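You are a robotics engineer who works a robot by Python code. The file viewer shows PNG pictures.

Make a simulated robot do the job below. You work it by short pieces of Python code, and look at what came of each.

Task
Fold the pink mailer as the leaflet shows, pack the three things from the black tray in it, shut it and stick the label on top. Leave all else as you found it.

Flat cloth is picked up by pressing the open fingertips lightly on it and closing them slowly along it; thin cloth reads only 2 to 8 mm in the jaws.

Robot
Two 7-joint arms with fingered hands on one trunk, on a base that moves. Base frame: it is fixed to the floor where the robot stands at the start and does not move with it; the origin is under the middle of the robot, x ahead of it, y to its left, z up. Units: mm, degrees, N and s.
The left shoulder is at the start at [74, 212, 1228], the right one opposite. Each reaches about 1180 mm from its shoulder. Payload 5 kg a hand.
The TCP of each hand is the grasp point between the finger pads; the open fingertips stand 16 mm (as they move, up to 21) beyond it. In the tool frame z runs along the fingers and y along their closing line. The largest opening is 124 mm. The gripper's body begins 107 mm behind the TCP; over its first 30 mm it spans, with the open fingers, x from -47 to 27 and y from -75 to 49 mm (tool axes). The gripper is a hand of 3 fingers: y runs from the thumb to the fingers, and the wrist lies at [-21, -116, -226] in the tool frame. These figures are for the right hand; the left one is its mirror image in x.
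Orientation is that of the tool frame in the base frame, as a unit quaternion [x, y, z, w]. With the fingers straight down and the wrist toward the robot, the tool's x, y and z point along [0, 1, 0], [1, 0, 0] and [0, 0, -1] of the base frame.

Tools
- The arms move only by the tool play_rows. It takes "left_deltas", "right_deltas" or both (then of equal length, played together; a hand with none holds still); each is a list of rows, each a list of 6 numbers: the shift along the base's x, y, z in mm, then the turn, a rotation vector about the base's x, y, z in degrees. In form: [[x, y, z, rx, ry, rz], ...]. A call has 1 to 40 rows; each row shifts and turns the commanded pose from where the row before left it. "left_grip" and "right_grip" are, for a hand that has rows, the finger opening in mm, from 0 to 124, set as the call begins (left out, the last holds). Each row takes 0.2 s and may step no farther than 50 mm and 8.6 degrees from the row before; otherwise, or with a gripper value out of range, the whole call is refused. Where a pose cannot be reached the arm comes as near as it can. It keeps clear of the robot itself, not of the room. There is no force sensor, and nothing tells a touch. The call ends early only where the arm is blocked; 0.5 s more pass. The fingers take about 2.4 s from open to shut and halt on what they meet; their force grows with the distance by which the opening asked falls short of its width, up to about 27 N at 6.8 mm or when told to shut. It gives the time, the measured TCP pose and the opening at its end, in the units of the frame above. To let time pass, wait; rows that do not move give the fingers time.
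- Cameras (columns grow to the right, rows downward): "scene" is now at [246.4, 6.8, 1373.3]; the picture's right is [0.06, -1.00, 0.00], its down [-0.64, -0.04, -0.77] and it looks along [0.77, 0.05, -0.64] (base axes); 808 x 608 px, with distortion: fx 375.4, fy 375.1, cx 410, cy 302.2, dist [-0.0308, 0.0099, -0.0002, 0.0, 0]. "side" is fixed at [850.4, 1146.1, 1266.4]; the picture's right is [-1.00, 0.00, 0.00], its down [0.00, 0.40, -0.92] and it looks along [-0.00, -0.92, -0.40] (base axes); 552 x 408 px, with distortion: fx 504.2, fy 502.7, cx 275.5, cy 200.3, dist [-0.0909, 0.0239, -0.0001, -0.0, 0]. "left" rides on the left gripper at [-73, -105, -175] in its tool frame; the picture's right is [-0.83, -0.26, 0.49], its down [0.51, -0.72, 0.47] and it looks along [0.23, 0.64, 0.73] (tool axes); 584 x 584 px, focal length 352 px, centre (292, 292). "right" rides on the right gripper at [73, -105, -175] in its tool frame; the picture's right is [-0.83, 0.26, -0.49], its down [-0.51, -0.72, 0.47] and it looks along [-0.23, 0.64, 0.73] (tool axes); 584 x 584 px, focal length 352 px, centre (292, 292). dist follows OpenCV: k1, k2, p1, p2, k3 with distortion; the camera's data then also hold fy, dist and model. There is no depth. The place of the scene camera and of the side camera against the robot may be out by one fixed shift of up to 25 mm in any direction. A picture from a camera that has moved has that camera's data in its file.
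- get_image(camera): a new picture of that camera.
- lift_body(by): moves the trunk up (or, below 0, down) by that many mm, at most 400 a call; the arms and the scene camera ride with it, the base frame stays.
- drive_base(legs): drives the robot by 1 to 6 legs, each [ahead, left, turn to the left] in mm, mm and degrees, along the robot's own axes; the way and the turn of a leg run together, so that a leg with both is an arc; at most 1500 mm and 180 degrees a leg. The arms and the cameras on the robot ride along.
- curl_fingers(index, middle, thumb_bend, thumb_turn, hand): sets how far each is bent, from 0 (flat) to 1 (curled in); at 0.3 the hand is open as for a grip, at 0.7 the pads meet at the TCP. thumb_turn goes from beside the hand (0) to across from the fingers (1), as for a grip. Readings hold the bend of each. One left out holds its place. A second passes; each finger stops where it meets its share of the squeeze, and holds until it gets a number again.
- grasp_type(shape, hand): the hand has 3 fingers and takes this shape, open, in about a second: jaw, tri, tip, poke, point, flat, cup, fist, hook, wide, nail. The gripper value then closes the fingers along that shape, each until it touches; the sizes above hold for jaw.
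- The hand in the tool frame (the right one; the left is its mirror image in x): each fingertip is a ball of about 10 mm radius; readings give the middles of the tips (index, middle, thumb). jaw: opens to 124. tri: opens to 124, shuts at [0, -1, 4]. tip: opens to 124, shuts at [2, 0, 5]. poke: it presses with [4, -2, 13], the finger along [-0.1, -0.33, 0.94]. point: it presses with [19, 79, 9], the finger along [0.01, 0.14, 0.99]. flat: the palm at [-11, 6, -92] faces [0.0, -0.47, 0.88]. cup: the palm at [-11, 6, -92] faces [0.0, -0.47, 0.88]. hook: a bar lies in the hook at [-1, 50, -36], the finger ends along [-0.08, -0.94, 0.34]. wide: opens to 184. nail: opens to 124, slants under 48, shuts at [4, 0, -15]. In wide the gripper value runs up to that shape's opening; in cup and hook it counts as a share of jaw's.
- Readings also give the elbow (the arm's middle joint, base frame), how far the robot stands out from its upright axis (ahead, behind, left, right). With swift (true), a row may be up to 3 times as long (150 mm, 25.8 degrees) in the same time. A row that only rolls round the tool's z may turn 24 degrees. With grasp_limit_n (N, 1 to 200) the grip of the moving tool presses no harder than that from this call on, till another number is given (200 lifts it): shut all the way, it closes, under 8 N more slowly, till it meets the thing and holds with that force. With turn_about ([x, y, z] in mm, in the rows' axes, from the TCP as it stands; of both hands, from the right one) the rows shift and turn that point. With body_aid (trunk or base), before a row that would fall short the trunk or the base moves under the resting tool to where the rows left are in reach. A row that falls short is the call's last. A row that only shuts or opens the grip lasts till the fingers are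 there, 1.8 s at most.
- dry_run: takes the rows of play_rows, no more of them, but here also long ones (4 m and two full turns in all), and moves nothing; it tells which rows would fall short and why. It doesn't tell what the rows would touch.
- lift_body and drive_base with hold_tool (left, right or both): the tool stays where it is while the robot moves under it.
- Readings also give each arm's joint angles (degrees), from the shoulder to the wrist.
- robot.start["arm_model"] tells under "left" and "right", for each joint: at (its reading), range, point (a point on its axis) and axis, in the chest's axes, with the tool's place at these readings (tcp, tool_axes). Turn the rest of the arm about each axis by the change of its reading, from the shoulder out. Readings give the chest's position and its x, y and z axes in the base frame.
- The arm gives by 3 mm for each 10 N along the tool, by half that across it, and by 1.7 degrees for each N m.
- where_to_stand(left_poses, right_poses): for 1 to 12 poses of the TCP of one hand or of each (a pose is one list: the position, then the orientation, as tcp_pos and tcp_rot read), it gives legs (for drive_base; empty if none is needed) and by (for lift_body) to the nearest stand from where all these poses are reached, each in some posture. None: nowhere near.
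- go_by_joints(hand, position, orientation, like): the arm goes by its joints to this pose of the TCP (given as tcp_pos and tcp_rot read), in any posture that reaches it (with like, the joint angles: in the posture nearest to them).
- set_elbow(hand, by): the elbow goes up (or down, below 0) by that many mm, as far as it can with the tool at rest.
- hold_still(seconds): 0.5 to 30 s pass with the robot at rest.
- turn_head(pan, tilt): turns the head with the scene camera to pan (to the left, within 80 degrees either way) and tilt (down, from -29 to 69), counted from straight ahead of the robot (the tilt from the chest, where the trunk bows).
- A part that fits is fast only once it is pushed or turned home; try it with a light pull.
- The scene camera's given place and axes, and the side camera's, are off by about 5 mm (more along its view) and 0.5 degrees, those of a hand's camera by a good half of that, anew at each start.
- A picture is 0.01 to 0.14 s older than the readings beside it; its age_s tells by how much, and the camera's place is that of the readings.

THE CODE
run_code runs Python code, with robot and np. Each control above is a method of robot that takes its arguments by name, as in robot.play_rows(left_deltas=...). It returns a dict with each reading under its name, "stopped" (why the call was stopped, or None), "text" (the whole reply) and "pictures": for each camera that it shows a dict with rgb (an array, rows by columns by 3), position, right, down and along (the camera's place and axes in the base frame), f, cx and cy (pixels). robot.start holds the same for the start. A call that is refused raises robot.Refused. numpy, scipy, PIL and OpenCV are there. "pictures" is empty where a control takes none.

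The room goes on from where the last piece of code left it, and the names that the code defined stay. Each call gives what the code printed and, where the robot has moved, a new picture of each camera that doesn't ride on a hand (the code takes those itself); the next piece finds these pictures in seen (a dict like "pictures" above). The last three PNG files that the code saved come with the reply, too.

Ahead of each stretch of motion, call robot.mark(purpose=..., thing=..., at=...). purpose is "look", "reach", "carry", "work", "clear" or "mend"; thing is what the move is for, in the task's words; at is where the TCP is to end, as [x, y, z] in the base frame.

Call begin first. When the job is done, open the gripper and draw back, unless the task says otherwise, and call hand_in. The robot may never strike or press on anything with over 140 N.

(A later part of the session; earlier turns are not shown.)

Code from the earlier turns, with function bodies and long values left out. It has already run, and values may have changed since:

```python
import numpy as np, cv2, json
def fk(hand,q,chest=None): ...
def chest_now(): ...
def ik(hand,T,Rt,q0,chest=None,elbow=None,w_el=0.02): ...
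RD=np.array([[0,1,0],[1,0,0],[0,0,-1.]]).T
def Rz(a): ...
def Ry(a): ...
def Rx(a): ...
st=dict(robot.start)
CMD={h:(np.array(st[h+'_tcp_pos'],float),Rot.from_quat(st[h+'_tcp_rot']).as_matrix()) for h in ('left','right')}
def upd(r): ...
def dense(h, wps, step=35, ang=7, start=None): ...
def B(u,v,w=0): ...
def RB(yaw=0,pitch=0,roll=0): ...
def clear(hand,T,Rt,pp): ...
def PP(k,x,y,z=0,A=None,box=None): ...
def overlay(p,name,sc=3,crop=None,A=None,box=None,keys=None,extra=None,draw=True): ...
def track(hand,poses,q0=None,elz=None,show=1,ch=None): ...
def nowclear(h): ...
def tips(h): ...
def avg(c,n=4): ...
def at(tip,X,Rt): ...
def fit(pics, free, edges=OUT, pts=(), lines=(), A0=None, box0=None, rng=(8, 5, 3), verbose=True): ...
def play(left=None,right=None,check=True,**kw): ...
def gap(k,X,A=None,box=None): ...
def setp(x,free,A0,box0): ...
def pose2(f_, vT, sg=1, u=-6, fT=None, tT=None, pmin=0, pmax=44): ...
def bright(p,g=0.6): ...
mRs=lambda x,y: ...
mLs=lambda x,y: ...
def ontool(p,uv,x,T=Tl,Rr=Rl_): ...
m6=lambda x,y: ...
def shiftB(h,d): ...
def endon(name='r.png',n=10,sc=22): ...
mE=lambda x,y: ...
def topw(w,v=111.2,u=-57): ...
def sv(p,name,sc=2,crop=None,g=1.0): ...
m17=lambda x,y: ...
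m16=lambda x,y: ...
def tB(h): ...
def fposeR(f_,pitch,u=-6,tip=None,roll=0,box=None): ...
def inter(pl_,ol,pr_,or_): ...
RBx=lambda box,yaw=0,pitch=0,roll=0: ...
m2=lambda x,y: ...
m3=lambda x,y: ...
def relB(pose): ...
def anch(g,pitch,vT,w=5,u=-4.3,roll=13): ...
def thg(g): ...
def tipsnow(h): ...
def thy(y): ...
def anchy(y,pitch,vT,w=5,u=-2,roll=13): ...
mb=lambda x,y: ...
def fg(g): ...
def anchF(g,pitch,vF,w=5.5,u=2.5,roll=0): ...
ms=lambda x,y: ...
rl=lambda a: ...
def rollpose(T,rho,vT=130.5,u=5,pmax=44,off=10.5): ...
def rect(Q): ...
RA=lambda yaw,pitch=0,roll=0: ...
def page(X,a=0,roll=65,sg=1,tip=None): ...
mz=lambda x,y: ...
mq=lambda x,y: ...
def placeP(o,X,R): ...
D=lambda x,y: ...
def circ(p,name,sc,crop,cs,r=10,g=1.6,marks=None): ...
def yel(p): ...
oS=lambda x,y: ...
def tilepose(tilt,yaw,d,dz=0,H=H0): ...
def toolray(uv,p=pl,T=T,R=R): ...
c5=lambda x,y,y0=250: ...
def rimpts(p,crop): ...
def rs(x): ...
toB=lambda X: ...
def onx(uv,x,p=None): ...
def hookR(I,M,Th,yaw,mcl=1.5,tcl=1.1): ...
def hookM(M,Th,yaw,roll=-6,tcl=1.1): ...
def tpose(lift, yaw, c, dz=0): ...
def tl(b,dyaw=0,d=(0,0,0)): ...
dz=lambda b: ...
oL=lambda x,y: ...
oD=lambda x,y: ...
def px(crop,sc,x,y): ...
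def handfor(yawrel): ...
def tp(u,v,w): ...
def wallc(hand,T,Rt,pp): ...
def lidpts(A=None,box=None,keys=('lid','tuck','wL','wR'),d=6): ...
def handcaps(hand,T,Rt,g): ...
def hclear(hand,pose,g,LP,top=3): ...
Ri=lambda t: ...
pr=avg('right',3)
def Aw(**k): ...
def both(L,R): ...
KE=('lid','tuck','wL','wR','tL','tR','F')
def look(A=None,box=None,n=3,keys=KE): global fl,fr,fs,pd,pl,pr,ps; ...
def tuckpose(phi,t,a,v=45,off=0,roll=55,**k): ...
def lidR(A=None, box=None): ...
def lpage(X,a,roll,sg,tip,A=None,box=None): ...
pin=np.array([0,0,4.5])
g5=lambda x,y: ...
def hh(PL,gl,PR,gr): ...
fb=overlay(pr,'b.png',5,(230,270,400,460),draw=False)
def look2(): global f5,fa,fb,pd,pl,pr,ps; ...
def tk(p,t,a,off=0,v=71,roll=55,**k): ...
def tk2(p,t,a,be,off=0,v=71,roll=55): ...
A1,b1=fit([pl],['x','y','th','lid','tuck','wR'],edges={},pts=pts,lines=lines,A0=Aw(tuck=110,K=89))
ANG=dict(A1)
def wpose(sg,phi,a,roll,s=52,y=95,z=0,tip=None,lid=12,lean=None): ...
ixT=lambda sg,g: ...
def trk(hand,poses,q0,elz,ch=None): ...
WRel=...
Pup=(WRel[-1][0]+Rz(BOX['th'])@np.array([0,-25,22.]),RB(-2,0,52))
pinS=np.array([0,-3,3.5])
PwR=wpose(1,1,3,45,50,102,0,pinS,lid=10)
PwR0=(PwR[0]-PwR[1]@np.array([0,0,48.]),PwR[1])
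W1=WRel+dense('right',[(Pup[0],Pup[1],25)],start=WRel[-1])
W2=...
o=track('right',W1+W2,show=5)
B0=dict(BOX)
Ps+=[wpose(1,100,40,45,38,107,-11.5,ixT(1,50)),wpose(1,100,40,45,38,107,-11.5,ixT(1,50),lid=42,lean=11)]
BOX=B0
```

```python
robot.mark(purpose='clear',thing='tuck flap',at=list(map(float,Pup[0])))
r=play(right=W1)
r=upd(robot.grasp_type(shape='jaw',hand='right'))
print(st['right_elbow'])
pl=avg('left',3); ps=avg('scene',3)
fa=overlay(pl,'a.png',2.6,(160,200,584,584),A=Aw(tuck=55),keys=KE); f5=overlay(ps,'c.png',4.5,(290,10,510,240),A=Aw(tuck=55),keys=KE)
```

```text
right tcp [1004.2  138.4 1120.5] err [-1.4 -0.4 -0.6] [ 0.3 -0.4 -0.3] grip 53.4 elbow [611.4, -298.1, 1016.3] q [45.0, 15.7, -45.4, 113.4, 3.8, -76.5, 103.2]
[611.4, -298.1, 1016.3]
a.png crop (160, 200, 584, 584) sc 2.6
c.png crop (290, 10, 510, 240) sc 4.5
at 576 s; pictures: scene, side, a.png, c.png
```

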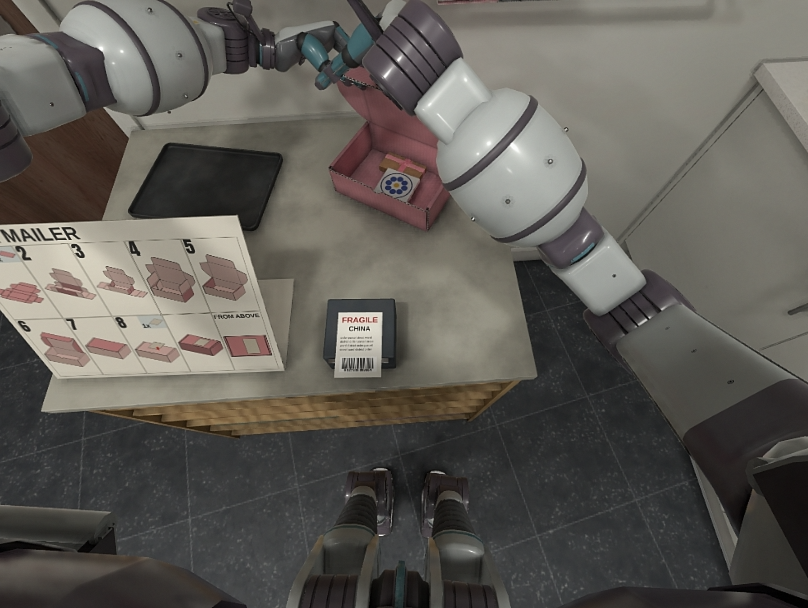

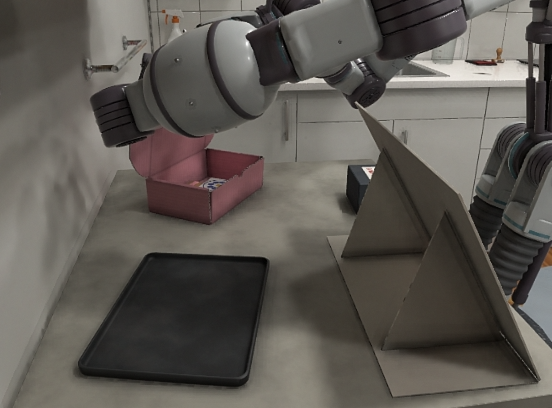

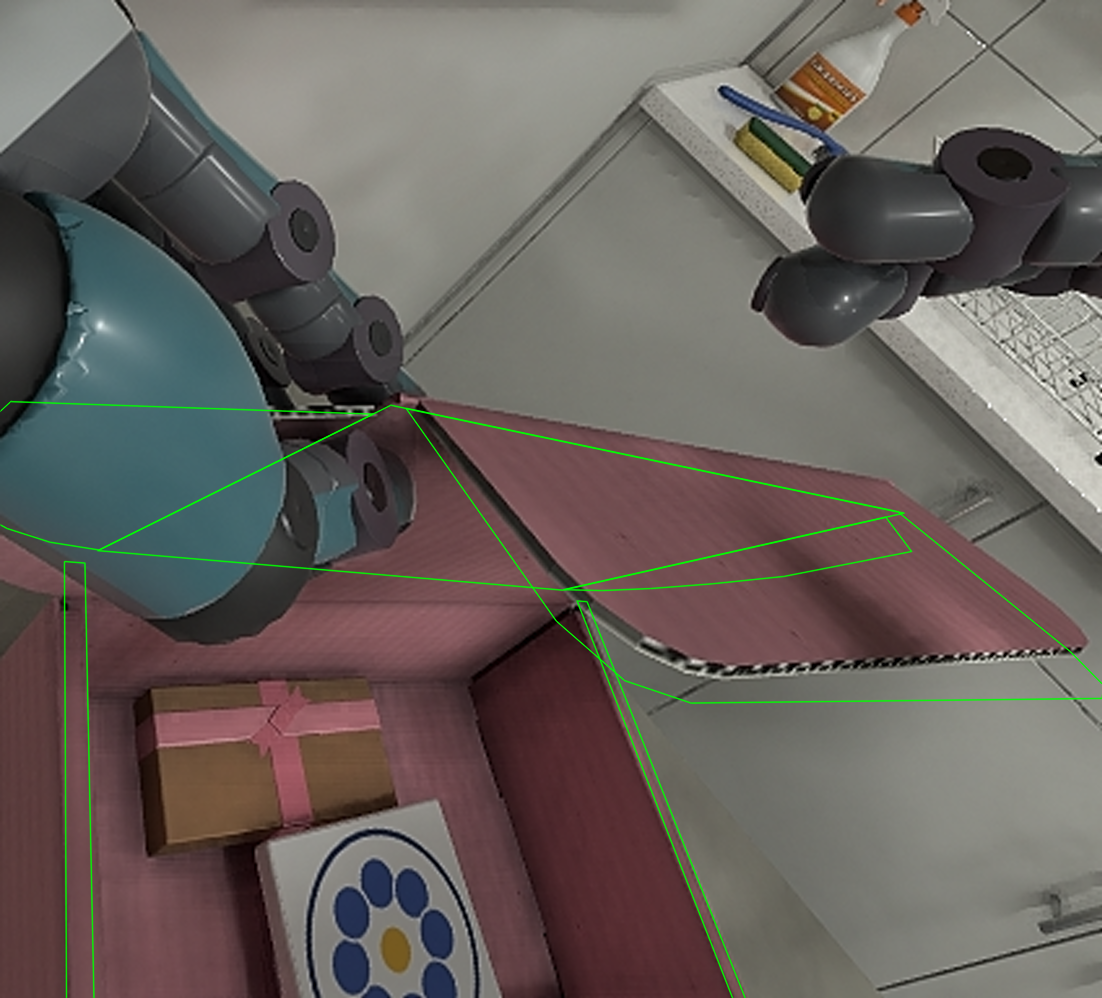

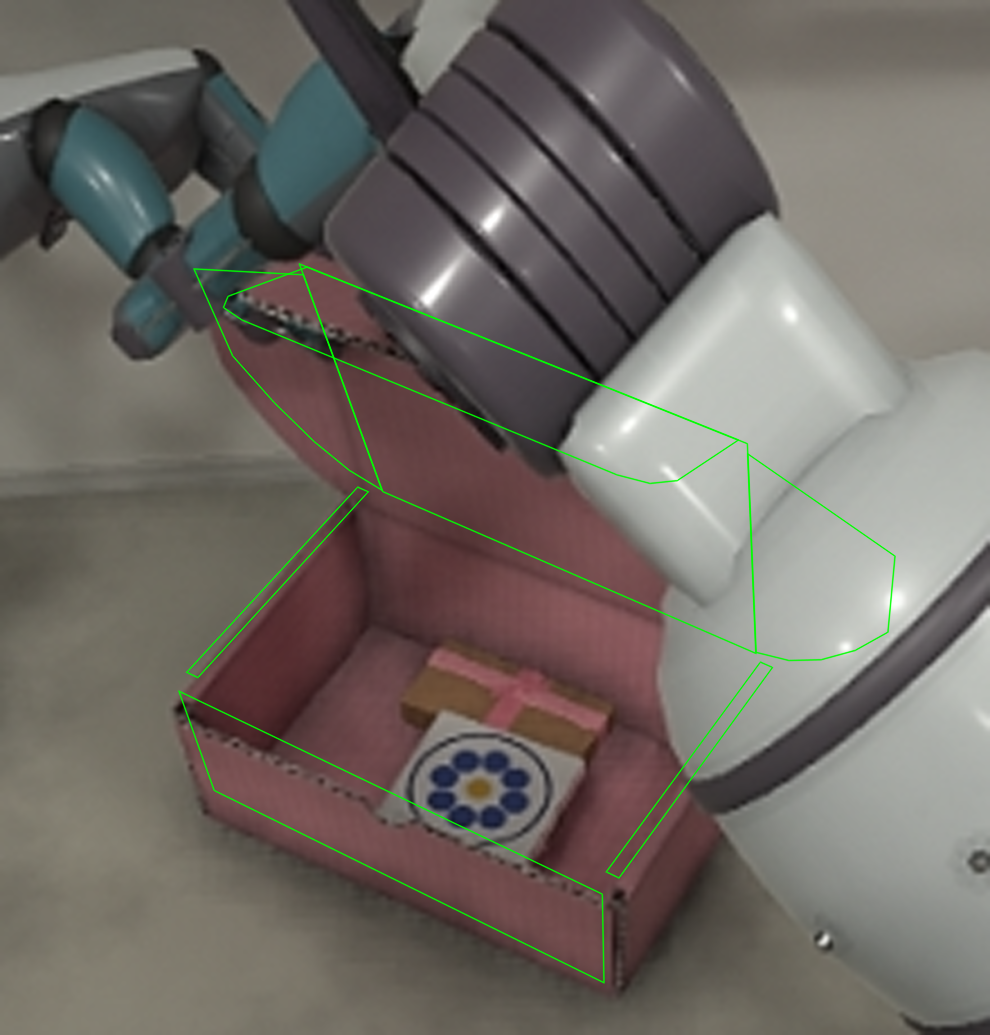

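```python
print(st['left_fingertips'],st['left_grip_width'])
pts=[(ps,'F',(74.5,116),f5(619,905)),(ps,'F',(0,116),f5(617,990)),(ps,'F',(74.5,-116),f5(178,718)),(ps,'F',(0,-116),f5(206,810)),(ps,'lid',(0,107),f5(366,506)),
(pl,'lid',(149,107),fa(402,398)),(pl,'lid',(149,-107),fa(888,481)),(pl,'lid',(0,-107),fa(572,604))]
lines=[(pl,'lid',(0,107),(0,-107),fa(380,601)),(pl,'tuck',(0,103),(55,103),fa(520,535)),(pl,'tuck',(70,85),(70,-85),fa(800,668)),(pl,'tuck',(70,85),(70,-85),fa(1060,652))]
A1,b1=fit([pl],['x','y','th','lid','tuck','K'],edges={},pts=pts,lines=lines,A0=Aw(tuck=50))
overlay(pl,'a.png',2.6,(160,200,584,584),A=A1,box=b1,keys=KE)
print(gap('lid',tips('left'),A1,b1).round(1))
```

```text
[[-13.9, -0.6, 2.7], [15.4, 5.3, 3.6], [-4.7, -16.3, 2.5]] 2.1
pose [1003.2   78.3  823. ] -25.26 {'lid': 8.1, 'tuck': 58.8, 'K': 92.0} rms 0.81 []
[-1.4 -0.8 -0.9 -0.1 -0.9 -1.1  0.8  0.2 -0.7  0.8  0.1 -0.4  2.6 -0.2 -2.7 -0.7 -0.1  4.  -0.9  0.1]
a.png crop (160, 200, 584, 584) sc 2.6
[[128.   88.7 -11.9]
 [100.5 100.4 -12.7]
 [122.7  92.5   5.1]]
at 576 s; pictures: a.png
```

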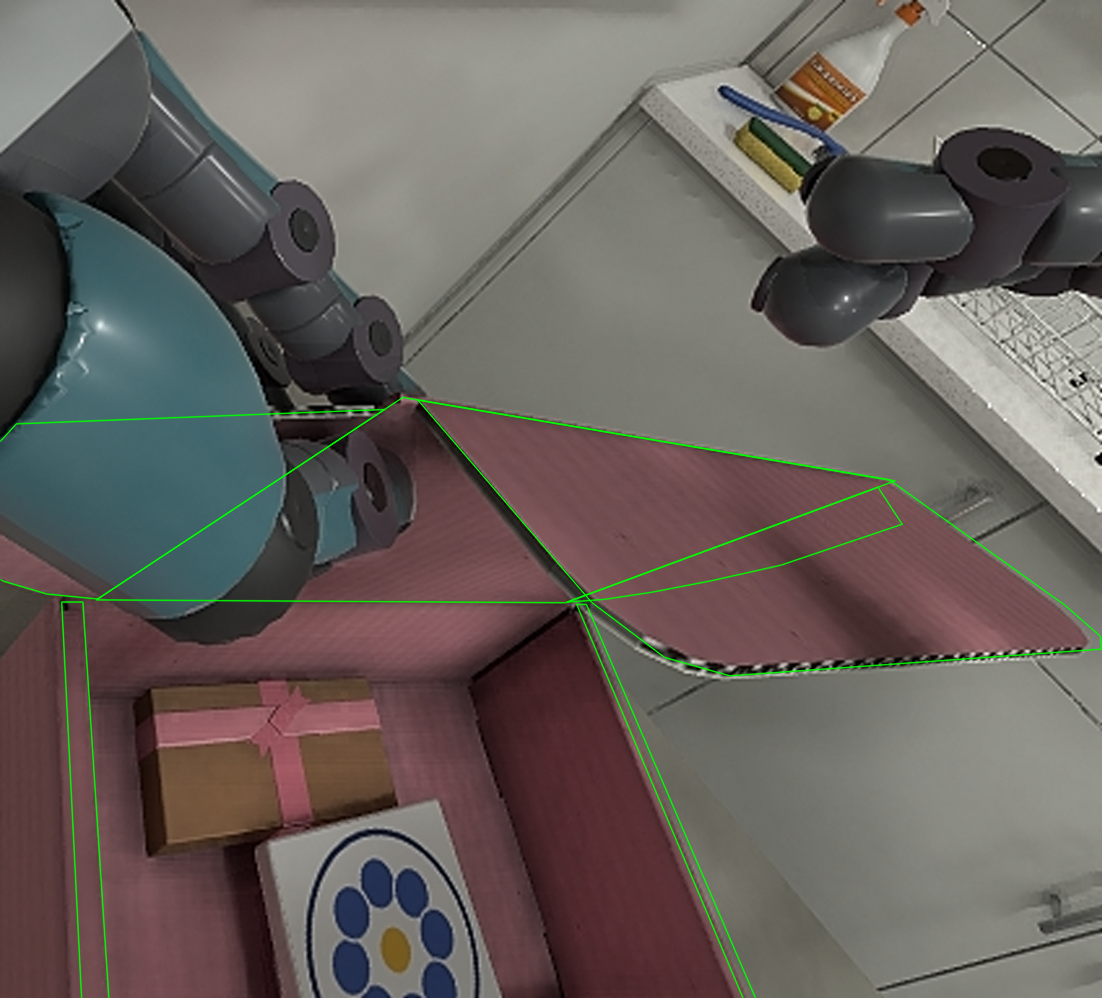

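```python
BOX=dict(b1); BOX['C']=b1['C'].copy(); ANG=dict(A1); ANG['lid']=7.5
PwL=wpose(-1,1,3,45,50,102,-3.5,pinS,lid=7.5)
PwR=wpose(1,1,3,45,50,102,-3.5,pinS,lid=7.5)
PwR0=(PwR[0]-PwR[1]@np.array([0,0,48.]),PwR[1])
W2=dense('right',[(B(-5,-110,290),RB(-2,0,48),38),(B(50,-185,245),PwR[1],36),(PwR0[0],PwR0[1],22),(PwR[0],PwR[1],14)])
WL=[CMD['left']]*5+dense('left',[(PwL[0],PwL[1],9)],ang=3)
L=lidpts(keys=('lid','tuck','wR','wL','tL','tR','F'),d=5)
print(len(W2),len(WL),[hclear('right',p,g,L,1)[0][0] for p,g in zip(W2,np.r_[np.linspace(124,45,9),[42]*30])])
print([hclear('left',p,40,L,1)[0][:2] for p in WL[4:]])
o=track('left',WL[4:],show=4); print(wallc('left',PwL[0],PwL[1],o[-1][2]))
robot.mark(purpose='reach',thing="the lid's two wings",at=list(map(float,PwR[0])))
L_,R_=both(WL,W2)
r=play(left=L_,right=R_,lg=38,rg=42)
print(nowclear('left'),nowclear('right'))
look2()
```

```text
14 13 [44.7, 42.9, 41.0, 39.3, 39.8, 34.6, 41.8, 47.1, 32.5, 22.4, 15.8, 13.4, 13.2, 12.8]
[(7.6, 'th3'), (8.6, 'th3'), (9.1, 'th3'), (9.5, 'th3'), (10.2, 'th3'), (10.4, 'th3'), (11.1, 'th3'), (11.4, 'th3'), (11.9, 'th3')]
0 [1104.  138. 1014.] [ 81.  37. -97.  56. -10.  50. 152.] 0.0 [ 689.  490. 1254.] {'leaf': (98, 'upper'), 'shelf': (81, 'bulb')}
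4 [1116.  167. 1008.] [ 83.  40. -97.  59. -15.  44. 148.] 0.0 [ 679.  510. 1267.] {'leaf': (110, 'upper'), 'shelf': (69, 'bulb')}
8 [1128.  196. 1001.] [ 84.  42. -98.  63. -20.  38. 143.] 0.0 [ 668.  528. 1277.] {'shelf': (60, 'bulb')}
(53, 'fing')
left tcp [1127.2  198.5 1001. ] err [-0.7  2.5 -0.4] [-0.2  0.1 -0.1] grip 38.2 elbow [668.0, 531.2, 1279.7] q [83.8, 42.3, -98.4, 62.6, -18.7, 37.9, 142.5]
right tcp [ 992.   -95.5 1002.4] err [ 0.3 -2.7  1. ] [ 0.   0.2 -0. ] grip 41.9 elbow [471.4, -477.3, 1025.8] q [28.9, 39.5, -36.4, 117.0, 6.9, -54.7, 95.0]
{'shelf': (60, 'bulb')} {}
a.png crop (160, 200, 584, 584) sc 2.6
c.png crop (290, 10, 510, 240) sc 4.5
b.png crop (100, 200, 584, 584) sc 2.2
at 579 s; pictures: scene, side, a.png, c.png, b.png
```

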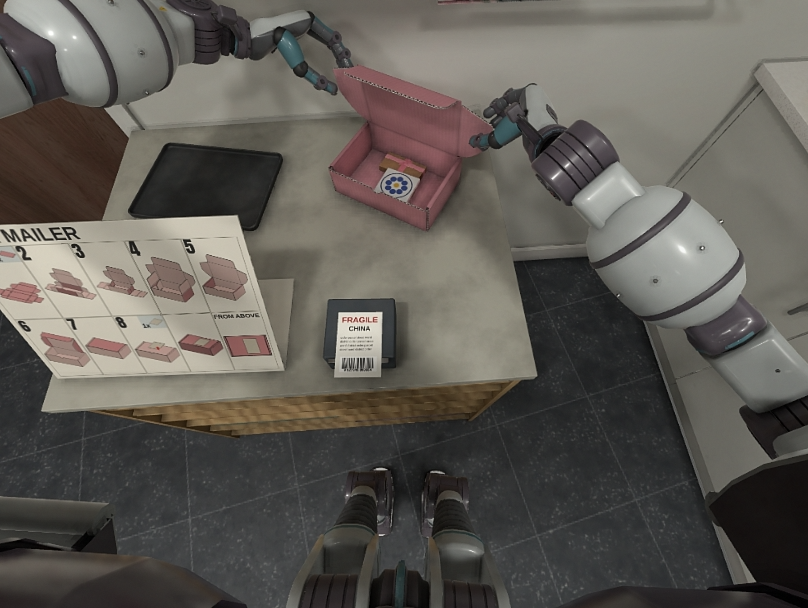

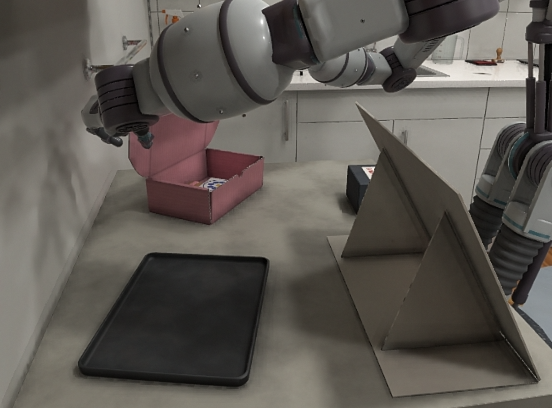

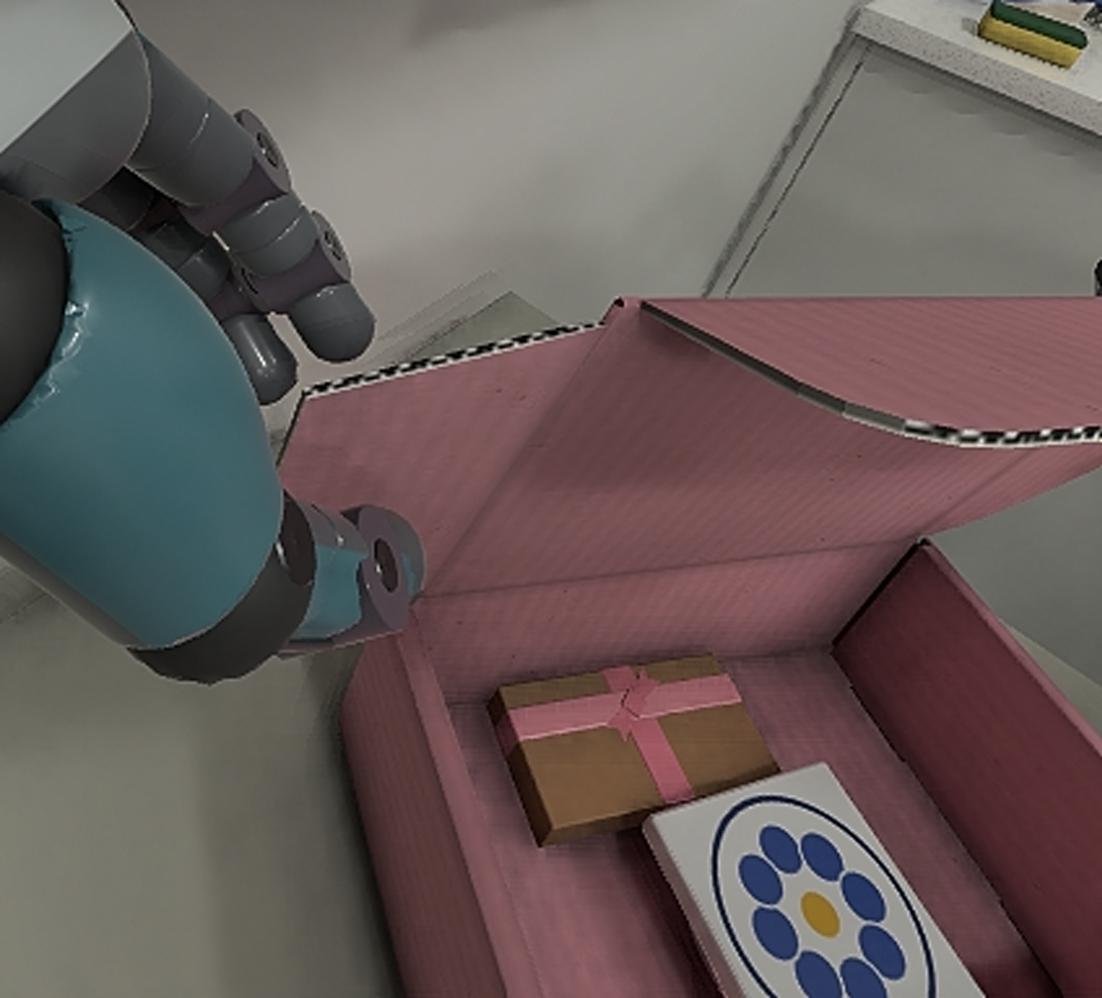

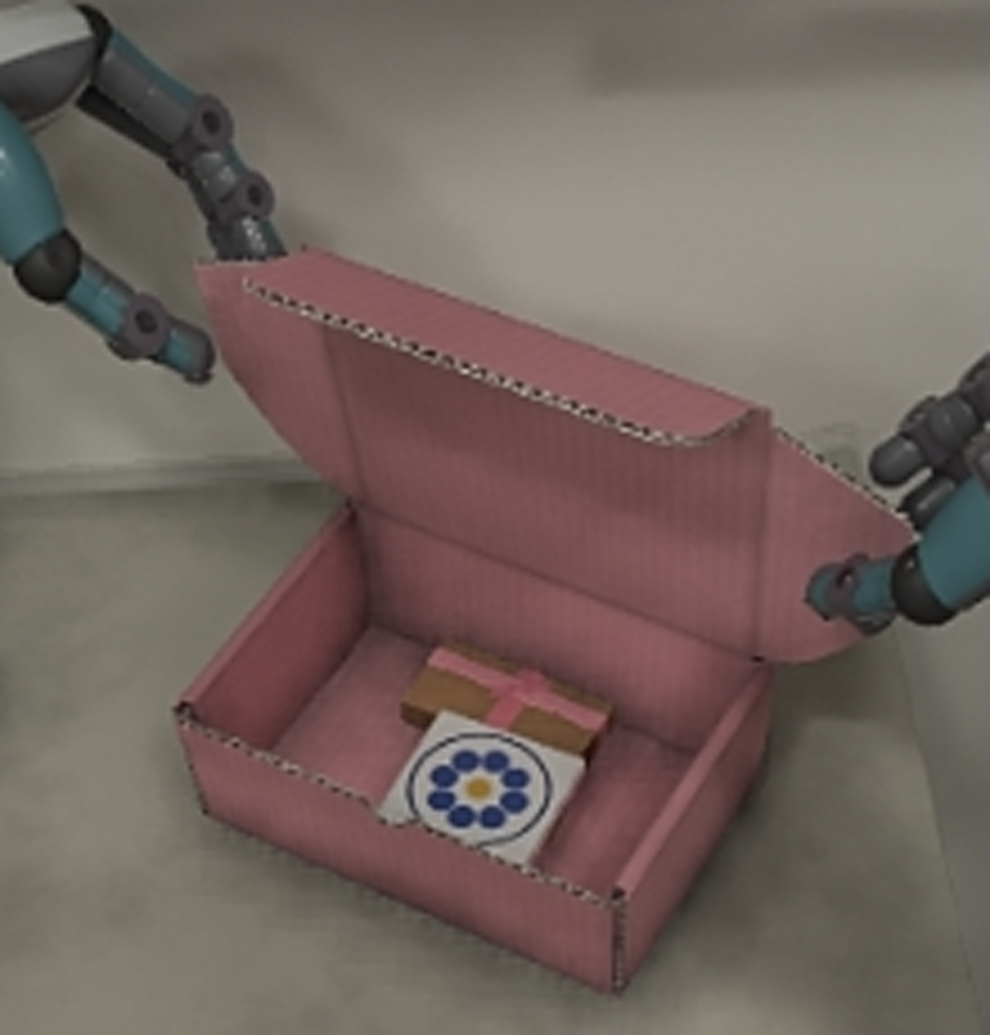

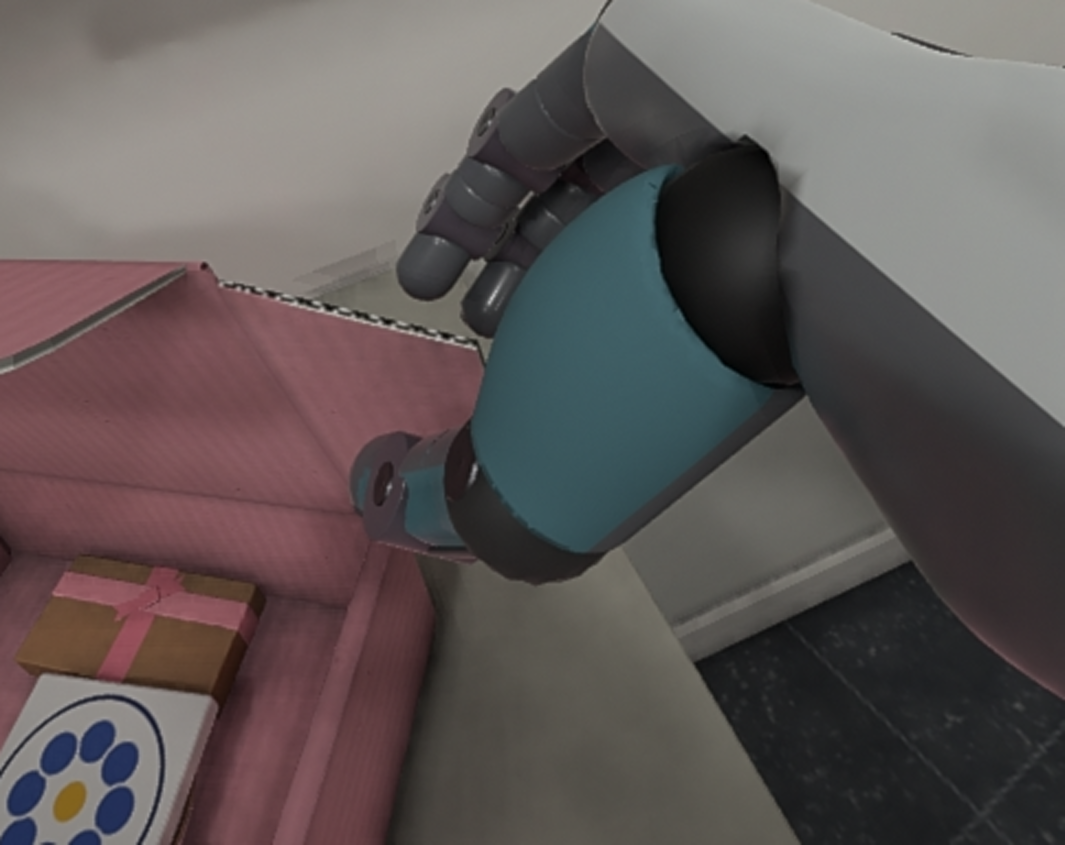

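```python
ptsS=[(ps,'F',(74.5,116),f5(619,903)),(ps,'F',(0,116),f5(617,990)),(ps,'F',(74.5,-116),f5(178,718)),(ps,'F',(0,-116),f5(206,810)),(ps,'lid',(0,107),f5(357,505)),(ps,'lid',(0,-107),f5(757,655)),(ps,'lid',(149,-107),f5(768,411)),(ps,'lid',(149,107),f5(305,248)),(ps,'wL',(67,-119),f5(196,266))]
ptsL=[(pl,'lid',(149,107),fa(621,302)),(pl,'wL',(0,-143),fa(603,325)),(pl,'wL',(67,-119),fa(303,393)),(pl,'lid',(0,107),fa(424,598)),(pl,'lid',(0,-107),fa(916,540))]
ptsR=[(pr,'lid',(149,-107),fb(204,266)),(pr,'wR',(0,143),fb(219,284)),(pr,'wR',(67,119),fb(479,346)),(pr,'lid',(0,-107),fb(366,515))]
AL,bL=fit([pl],['x','y','z','th','lid','wL','K'],edges={},pts=ptsS+ptsL*2)
AR,bR=fit([pl],['x','y','z','th','lid','wR','K'],edges={},pts=ptsS+ptsR*2)
AB,bB=fit([pl],['x','y','th','lid','wL','wR','K'],edges={},pts=ptsS+ptsL+ptsR)
print(gap('wL',tips('left'),AL,bL).round(1)); print(gap('wR',tips('right'),AR,bR).round(1))
print(gap('wL',tips('left'),AB,bB).round(1)); print(gap('wR',tips('right'),AB,bB).round(1))
```

```text
pose [1003.    76.6  822.4] -25.44 {'lid': 7.8, 'wL': -0.1, 'K': 90.9} rms 0.36 []
[-0.8 -0.  -0.3  0.2 -0.  -1.   1.6  0.3  2.6  0.8 -1.1  1.   0.2  0.7  0.8  0.3 -0.3 -0.6  0.2  0.1  2.6 -2.  -0.2  0.1 -1.   0.2 -4.   0.2  0.2  0.1  2.6
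 -2.  -0.2  0.1 -1.   0.2 -4.   0.2]
pose [1003.7   75.2  820. ] -25.48 {'lid': 8.1, 'wR': -0.3, 'K': 90.6} rms 0.79 []
[-0.1  0.5  0.3  0.6  0.9 -0.4  2.4  0.8  3.5  1.4 -0.4  1.5  1.   1.4  2.   1.1  0.6  0.5  0.1  0.3 -2.3 -1.2 -0.6 -0.1  0.7 -0.   0.1  0.3 -2.3 -1.2 -0.6
 -0.1  0.7 -0. ]
pose [1002.3   75.9  823. ] -25.5 {'lid': 8.3, 'wL': -0.0, 'wR': -0.2, 'K': 90.7} rms 0.69 []
[-0.5  0.1 -0.1  0.3  0.2 -1.   1.8  0.3  3.   0.7 -0.6  1.   0.6  0.9  1.   0.4  0.  -0.6  2.6  0.1  4.9 -2.1  1.9 -0.   0.2 -0.5 -2.9 -0.1 -4.  -0.4 -6.2
 -1.8 -2.4 -0.1 -0.8 -0.1]
[[  47.9 -108.7  -28.6]
 [  65.3  -91.3  -27.9]
 [  52.5 -102.5   29.6]]
[[ 44.8 110.9 -32.9]
 [ 61.3  93.5 -33.9]
 [ 47.5 105.8  28.1]]
[[  48.9 -107.9  -28.9]
 [  66.3  -90.5  -28.1]
 [  53.6 -102.    29.3]]
[[ 44.8 107.4 -35. ]
 [ 61.2  90.  -35.9]
 [ 47.6 102.8  26.1]]
at 579 s; pictures: none, as the robot has not moved
```

```python
BOX=dict(bB); BOX['C']=bB['C'].copy(); ANG=dict(AB); ANG['tuck']=57
dL=Rz(BOX['th'])@np.array([2,-4.5,0]); dR=Rz(BOX['th'])@np.array([0,0,0.])
PL=(CMD['left'][0]+dL,CMD['left'][1]); PR=(CMD['right'][0]+dR,CMD['right'][1])
pinF=np.array([0,-7,2.5])
LID=10.5
cL=gap('wL',[PL[0]+PL[1]@pinF],Aw(lid=LID,wL=0))[0]; cR=gap('wR',[PR[0]+PR[1]@pinF],Aw(lid=LID,wR=0))[0]
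print(cL.round(1),cR.round(1))
th0=BOX['th']; C0=BOX['C'].copy()
def wp(sg,phi,a,th,roll=45,c=None,tip=pinF,lid=LID,lean=9.5):
    k='wR' if sg>0 else 'wL'; A=Aw(lid=lid,**{k:phi}); bx=dict(BOX,th=th); c=(cR if sg>0 else cL) if c is None else c
    X=PP(k,c[0],c[1],c[2],A,bx); Rt=Rz(th)@Ry(-lean)@Rz(-a*sg)@Rx(roll*sg)@RD
    return at(tip,X,Rt)
SEQ=[(1,8,0),(3,14,0),(7,20,-.7),(12,25,-1.5),(18,28,-2.5),(25,30,-3.7),(32,30,-5),(39,30,-6.3),(46,30,-7.6),(53,30,-8.8),(58,30,-9.5)]
SL=[wp(-1,p,a,th0+d,roll=45-5*min(1,i/6)) for i,(p,a,d) in enumerate(SEQ)]; SR=[wp(1,p,a+2,th0+d) for p,a,d in SEQ]
print((SL[0][0]-PL[0]).round(1),(SR[0][0]-PR[0]).round(1))
o=track('left',SL,show=3); o=track('right',SR,show=5)
robot.mark(purpose='work',thing="fold the lid's two wings in",at=list(map(float,SR[-1][0])))
r=play(left=[PL]*6,right=[PR]*6,lg=0,rg=0,grasp_limit_n=200)
print(st['left_fingertips'],st['right_fingertips'])
r=play(left=SL[:6],right=SR[:6])
print(st['left_fingertips'],st['right_fingertips'])
look2()
```

```text
[  48.9 -102.8   -1. ] [ 47.7 102.9  -0.3]
[-0.7  1.  -0.2] [-1.4 -0.3 -0.2]
0 [1127.  192. 1001.] [ 84.  44. -99.  67. -18.  31. 145.] 0.0 [ 660.  539. 1282.] {'shelf': (66, 'bulb')}
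3 [1121.  194.  999.] [  88.   49. -107.   81.  -18.    8.  155.] 0.0 [ 639.  568. 1309.] {'leaf': (110, 'bulb'), 'shelf': (86, 'bulb')}
6 [1112.  190.  996.] [  92.   49. -113.   84.  -18.    3.  157.] 0.0 [ 641.  569. 1328.] {'leaf': (111, 'bulb'), 'shelf': (87, 'bulb')}
9 [1102.  180.  994.] [  91.   49. -111.   84.  -18.    7.  155.] 0.0 [ 640.  568. 1320.] {'leaf': (108, 'bulb'), 'shelf': (90, 'bulb')}
10 [1099.  177.  993.] [  91.   49. -111.   84.  -18.    7.  155.] 0.0 [ 640.  568. 1319.] {'leaf': (107, 'bulb'), 'shelf': (90, 'bulb')}
0 [ 990.  -93. 1001.] [ 29.  38. -38. 118.  -2. -61. 103.] 0.0 [ 473. -466. 1018.] {}
5 [962. -80. 997.] [ 31.  30. -48. 120. -24. -88. 124.] 0.0 [ 495. -405.  988.] {}
10 [941. -49. 993.] [ 32.  25. -53. 119. -29. -97. 128.] 0.0 [ 511. -371.  980.] {}
left tcp [1127.1  193.1  999.7] err [-0.7  2.  -1.7] [-0.2  0.1  0. ] grip 0.0 elbow [669.2, 528.0, 1278.6] q [83.8, 42.1, -98.5, 62.9, -18.8, 37.4, 142.7]
right tcp [ 991.6  -95.2 1002.3] err [-0.1 -2.4  0.9] [ 0.   0.2 -0. ] grip 0.0 elbow [471.4, -483.3, 1028.4] q [28.9, 39.4, -36.4, 117.0, 6.9, -54.7, 95.0]
[[-7.5, 7.3, 4.7], [15.8, 7.9, 5.3], [-0.7, -10.6, 3.7]] [[8.0, 6.6, 5.9], [-15.4, 7.2, 6.0], [0.3, -14.2, 4.4]]
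left tcp [1115.1  193.   997.2] err [ 0.   0.7 -0. ] [-0.2 -0.  -0.2] grip 0.0 elbow [641.8, 571.2, 1322.0] q [91.0, 48.9, -111.5, 84.1, -17.5, 2.7, 157.5]
right tcp [962.6 -82.4 997.1] err [ 0.1 -2.3 -0.1] [-0.3 -0.1  0.3] grip 0.0 elbow [442.0, -343.4, 939.3] q [21.3, 20.6, -35.7, 119.8, -29.1, -81.4, 112.4]
[[-10.7, 4.3, 3.6], [15.9, 10.5, 5.8], [0.2, -9.4, 3.3]] [[12.0, 3.4, 3.7], [-14.0, 7.7, 5.7], [0.7, -12.5, 3.5]]
a.png crop (160, 200, 584, 584) sc 2.6
c.png crop (290, 10, 510, 240) sc 4.5
b.png crop (100, 200, 584, 584) sc 2.2
at 583 s; pictures: scene, side, a.png, c.png, b.png
```

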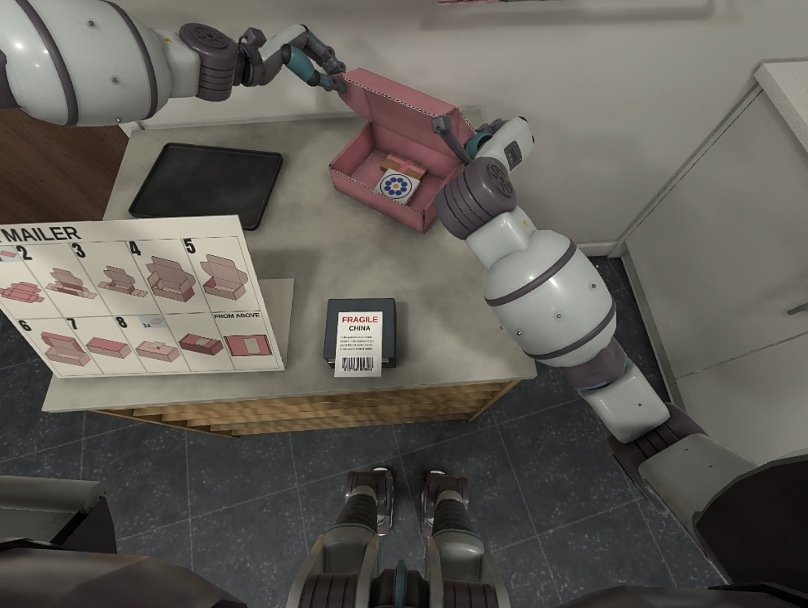

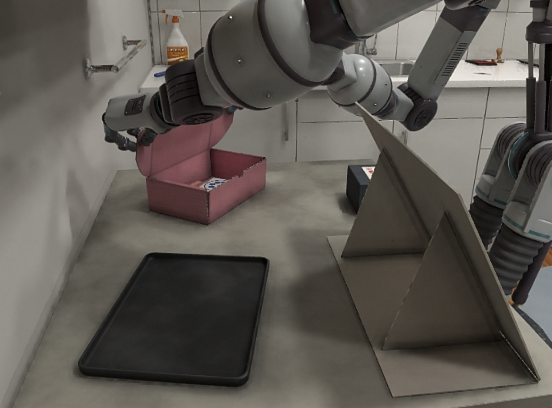

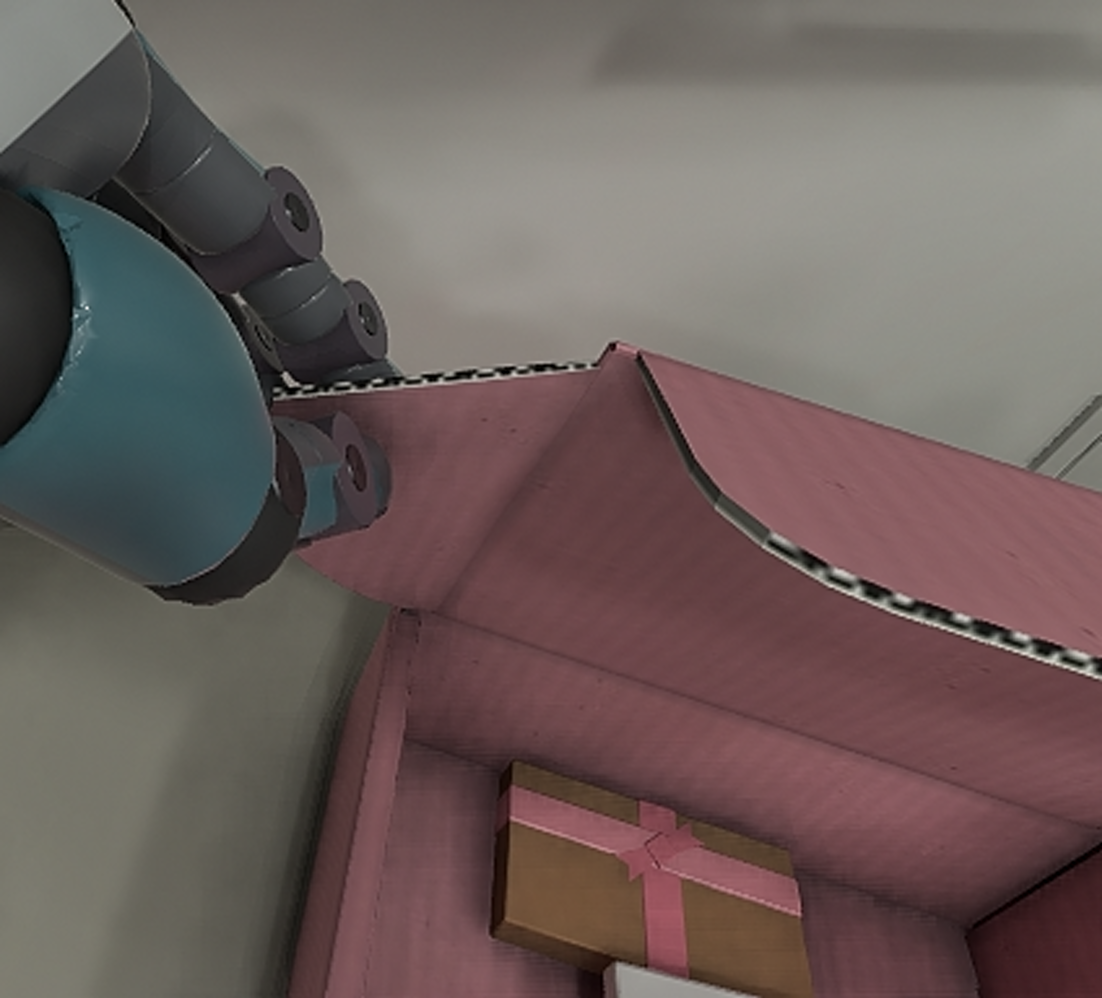

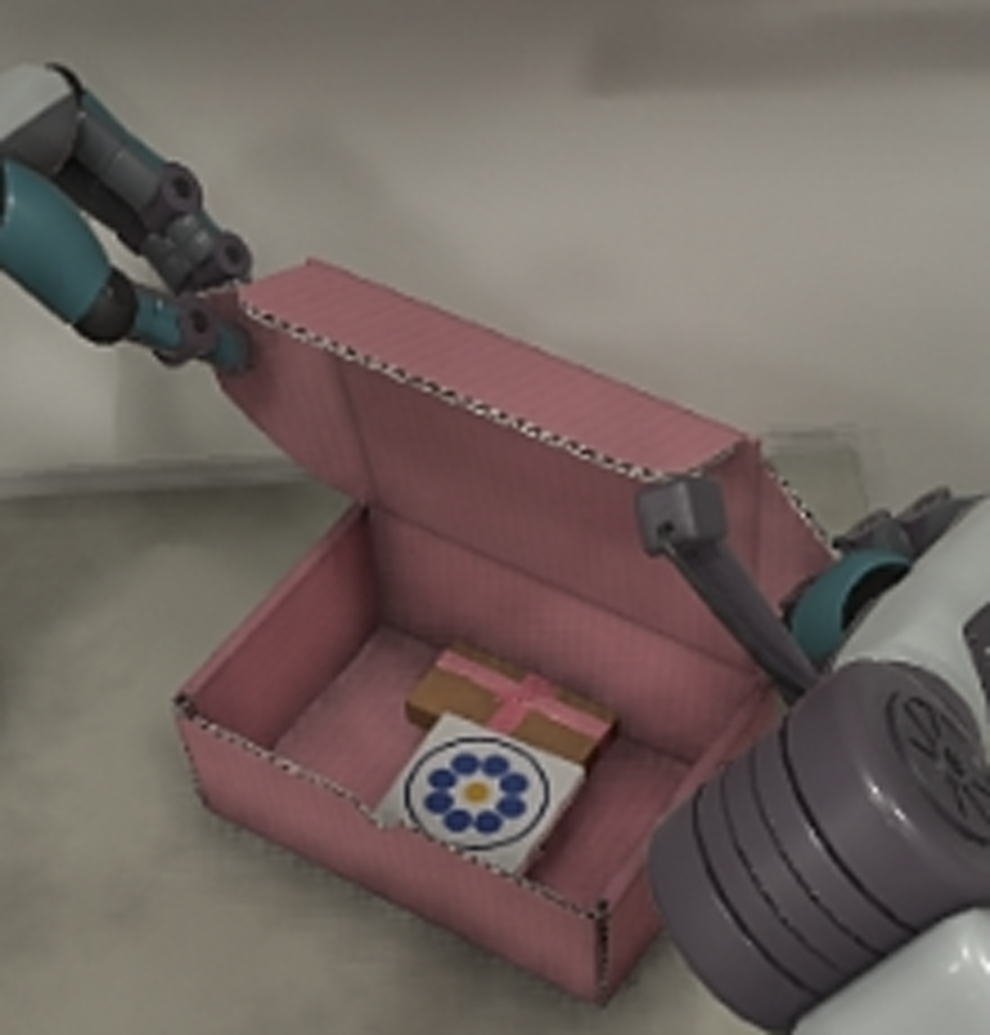

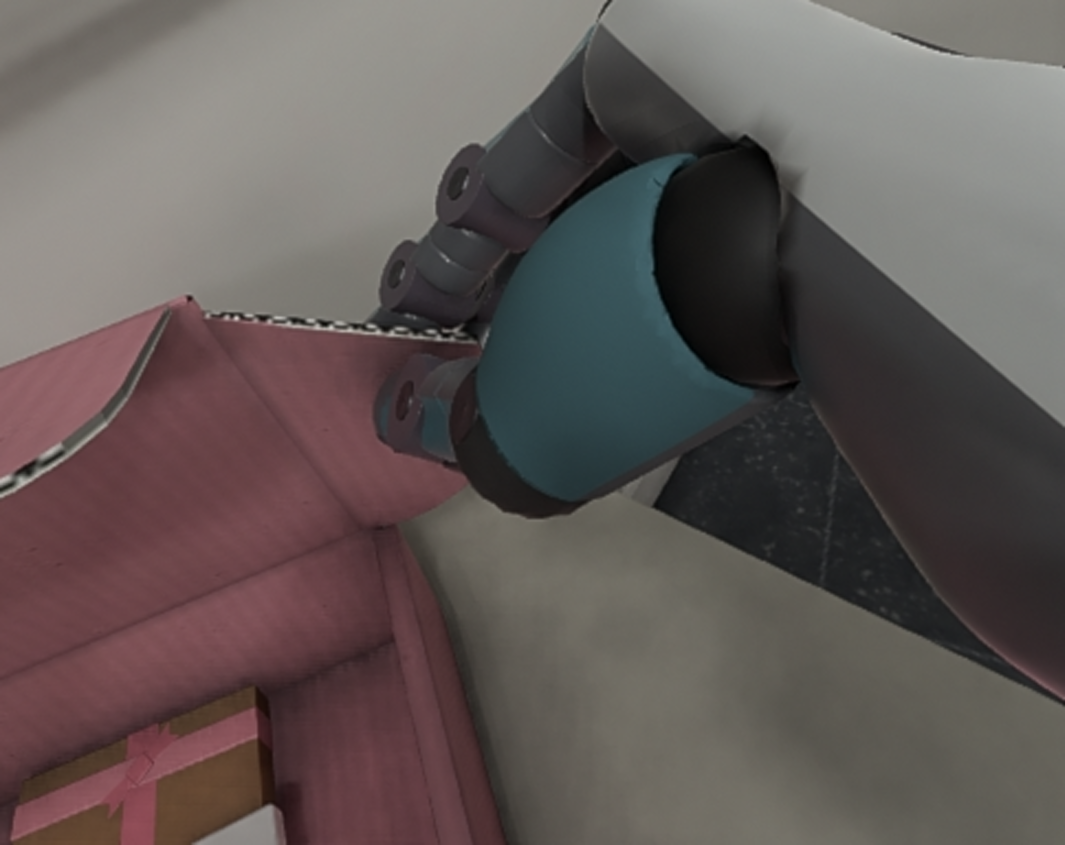

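```python
ptsS=[(ps,'F',(74.5,116),f5(601,916)),(ps,'F',(0,116),f5(600,1002)),(ps,'F',(74.5,-116),f5(177,710)),(ps,'F',(0,-116),f5(205,803)),(ps,'lid',(0,107),f5(372,503)),(ps,'lid',(149,-107),f5(758,441)),(ps,'lid',(149,107),f5(310,260))]
ptsL=[(pl,'lid',(149,107),fa(614,346)),(pl,'wL',(0,-143),fa(597,367)),(pl,'lid',(0,107),fa(435,613))]
ptsR=[(pr,'lid',(149,-107),fb(189,299)),(pr,'wR',(0,143),fb(204,315)),(pr,'wR',(67,119),fb(476,338)),(pr,'lid',(0,-107),fb(362,530))]
lines=[(pl,'wL',(0,-143),(67,-119),fa(290,393)),(pl,'wL',(0,-143),(67,-119),fa(400,383)),(pl,'lid',(0,107),(0,-107),fa(1050,812))]
AB,bB=fit([pl],['x','y','th','lid','wL','wR','K'],edges={},pts=ptsS+ptsL+ptsR,lines=lines,A0=Aw(wL=20,wR=20,lid=10))
print(gap('wL',tips('left'),AB,bB).round(1)); print(gap('wR',tips('right'),AB,bB).round(1))
print(nowclear('left'),nowclear('right'))
overlay(pl,'a.png',2.6,(160,200,584,584),A=AB,box=bB,keys=KE);overlay(pr,'b.png',2.2,(100,200,584,584),A=AB,box=bB,keys=KE)
```

```text
pose [998.   77.1 823. ] -28.04 {'lid': 11.3, 'wL': 13.8, 'wR': 18.4, 'K': 90.3} rms 0.37 []
[ 0.  -0.1  0.6  0.2 -0.3 -0.   1.5  1.2  1.6  1.6  0.5  0.6 -0.1  0.6  3.9  0.1  6.  -1.6  1.6  0.2 -3.7  0.9 -5.6  0.1 -0.2  0.  -2.6  0.4  0.  -0.1  1.7]
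[[  41.6 -107.3  -12. ]
 [  61.3  -88.2  -12.6]
 [  46.2 -100.9    3.6]]
[[ 41.7 109.7 -10.6]
 [ 59.5  90.2 -10. ]
 [ 45.7 102.4   7. ]]
{'leaf': (107, 'bulb'), 'shelf': (90, 'bulb')} {}
a.png crop (160, 200, 584, 584) sc 2.6
b.png crop (100, 200, 584, 584) sc 2.2
at 583 s; pictures: a.png, b.png
```

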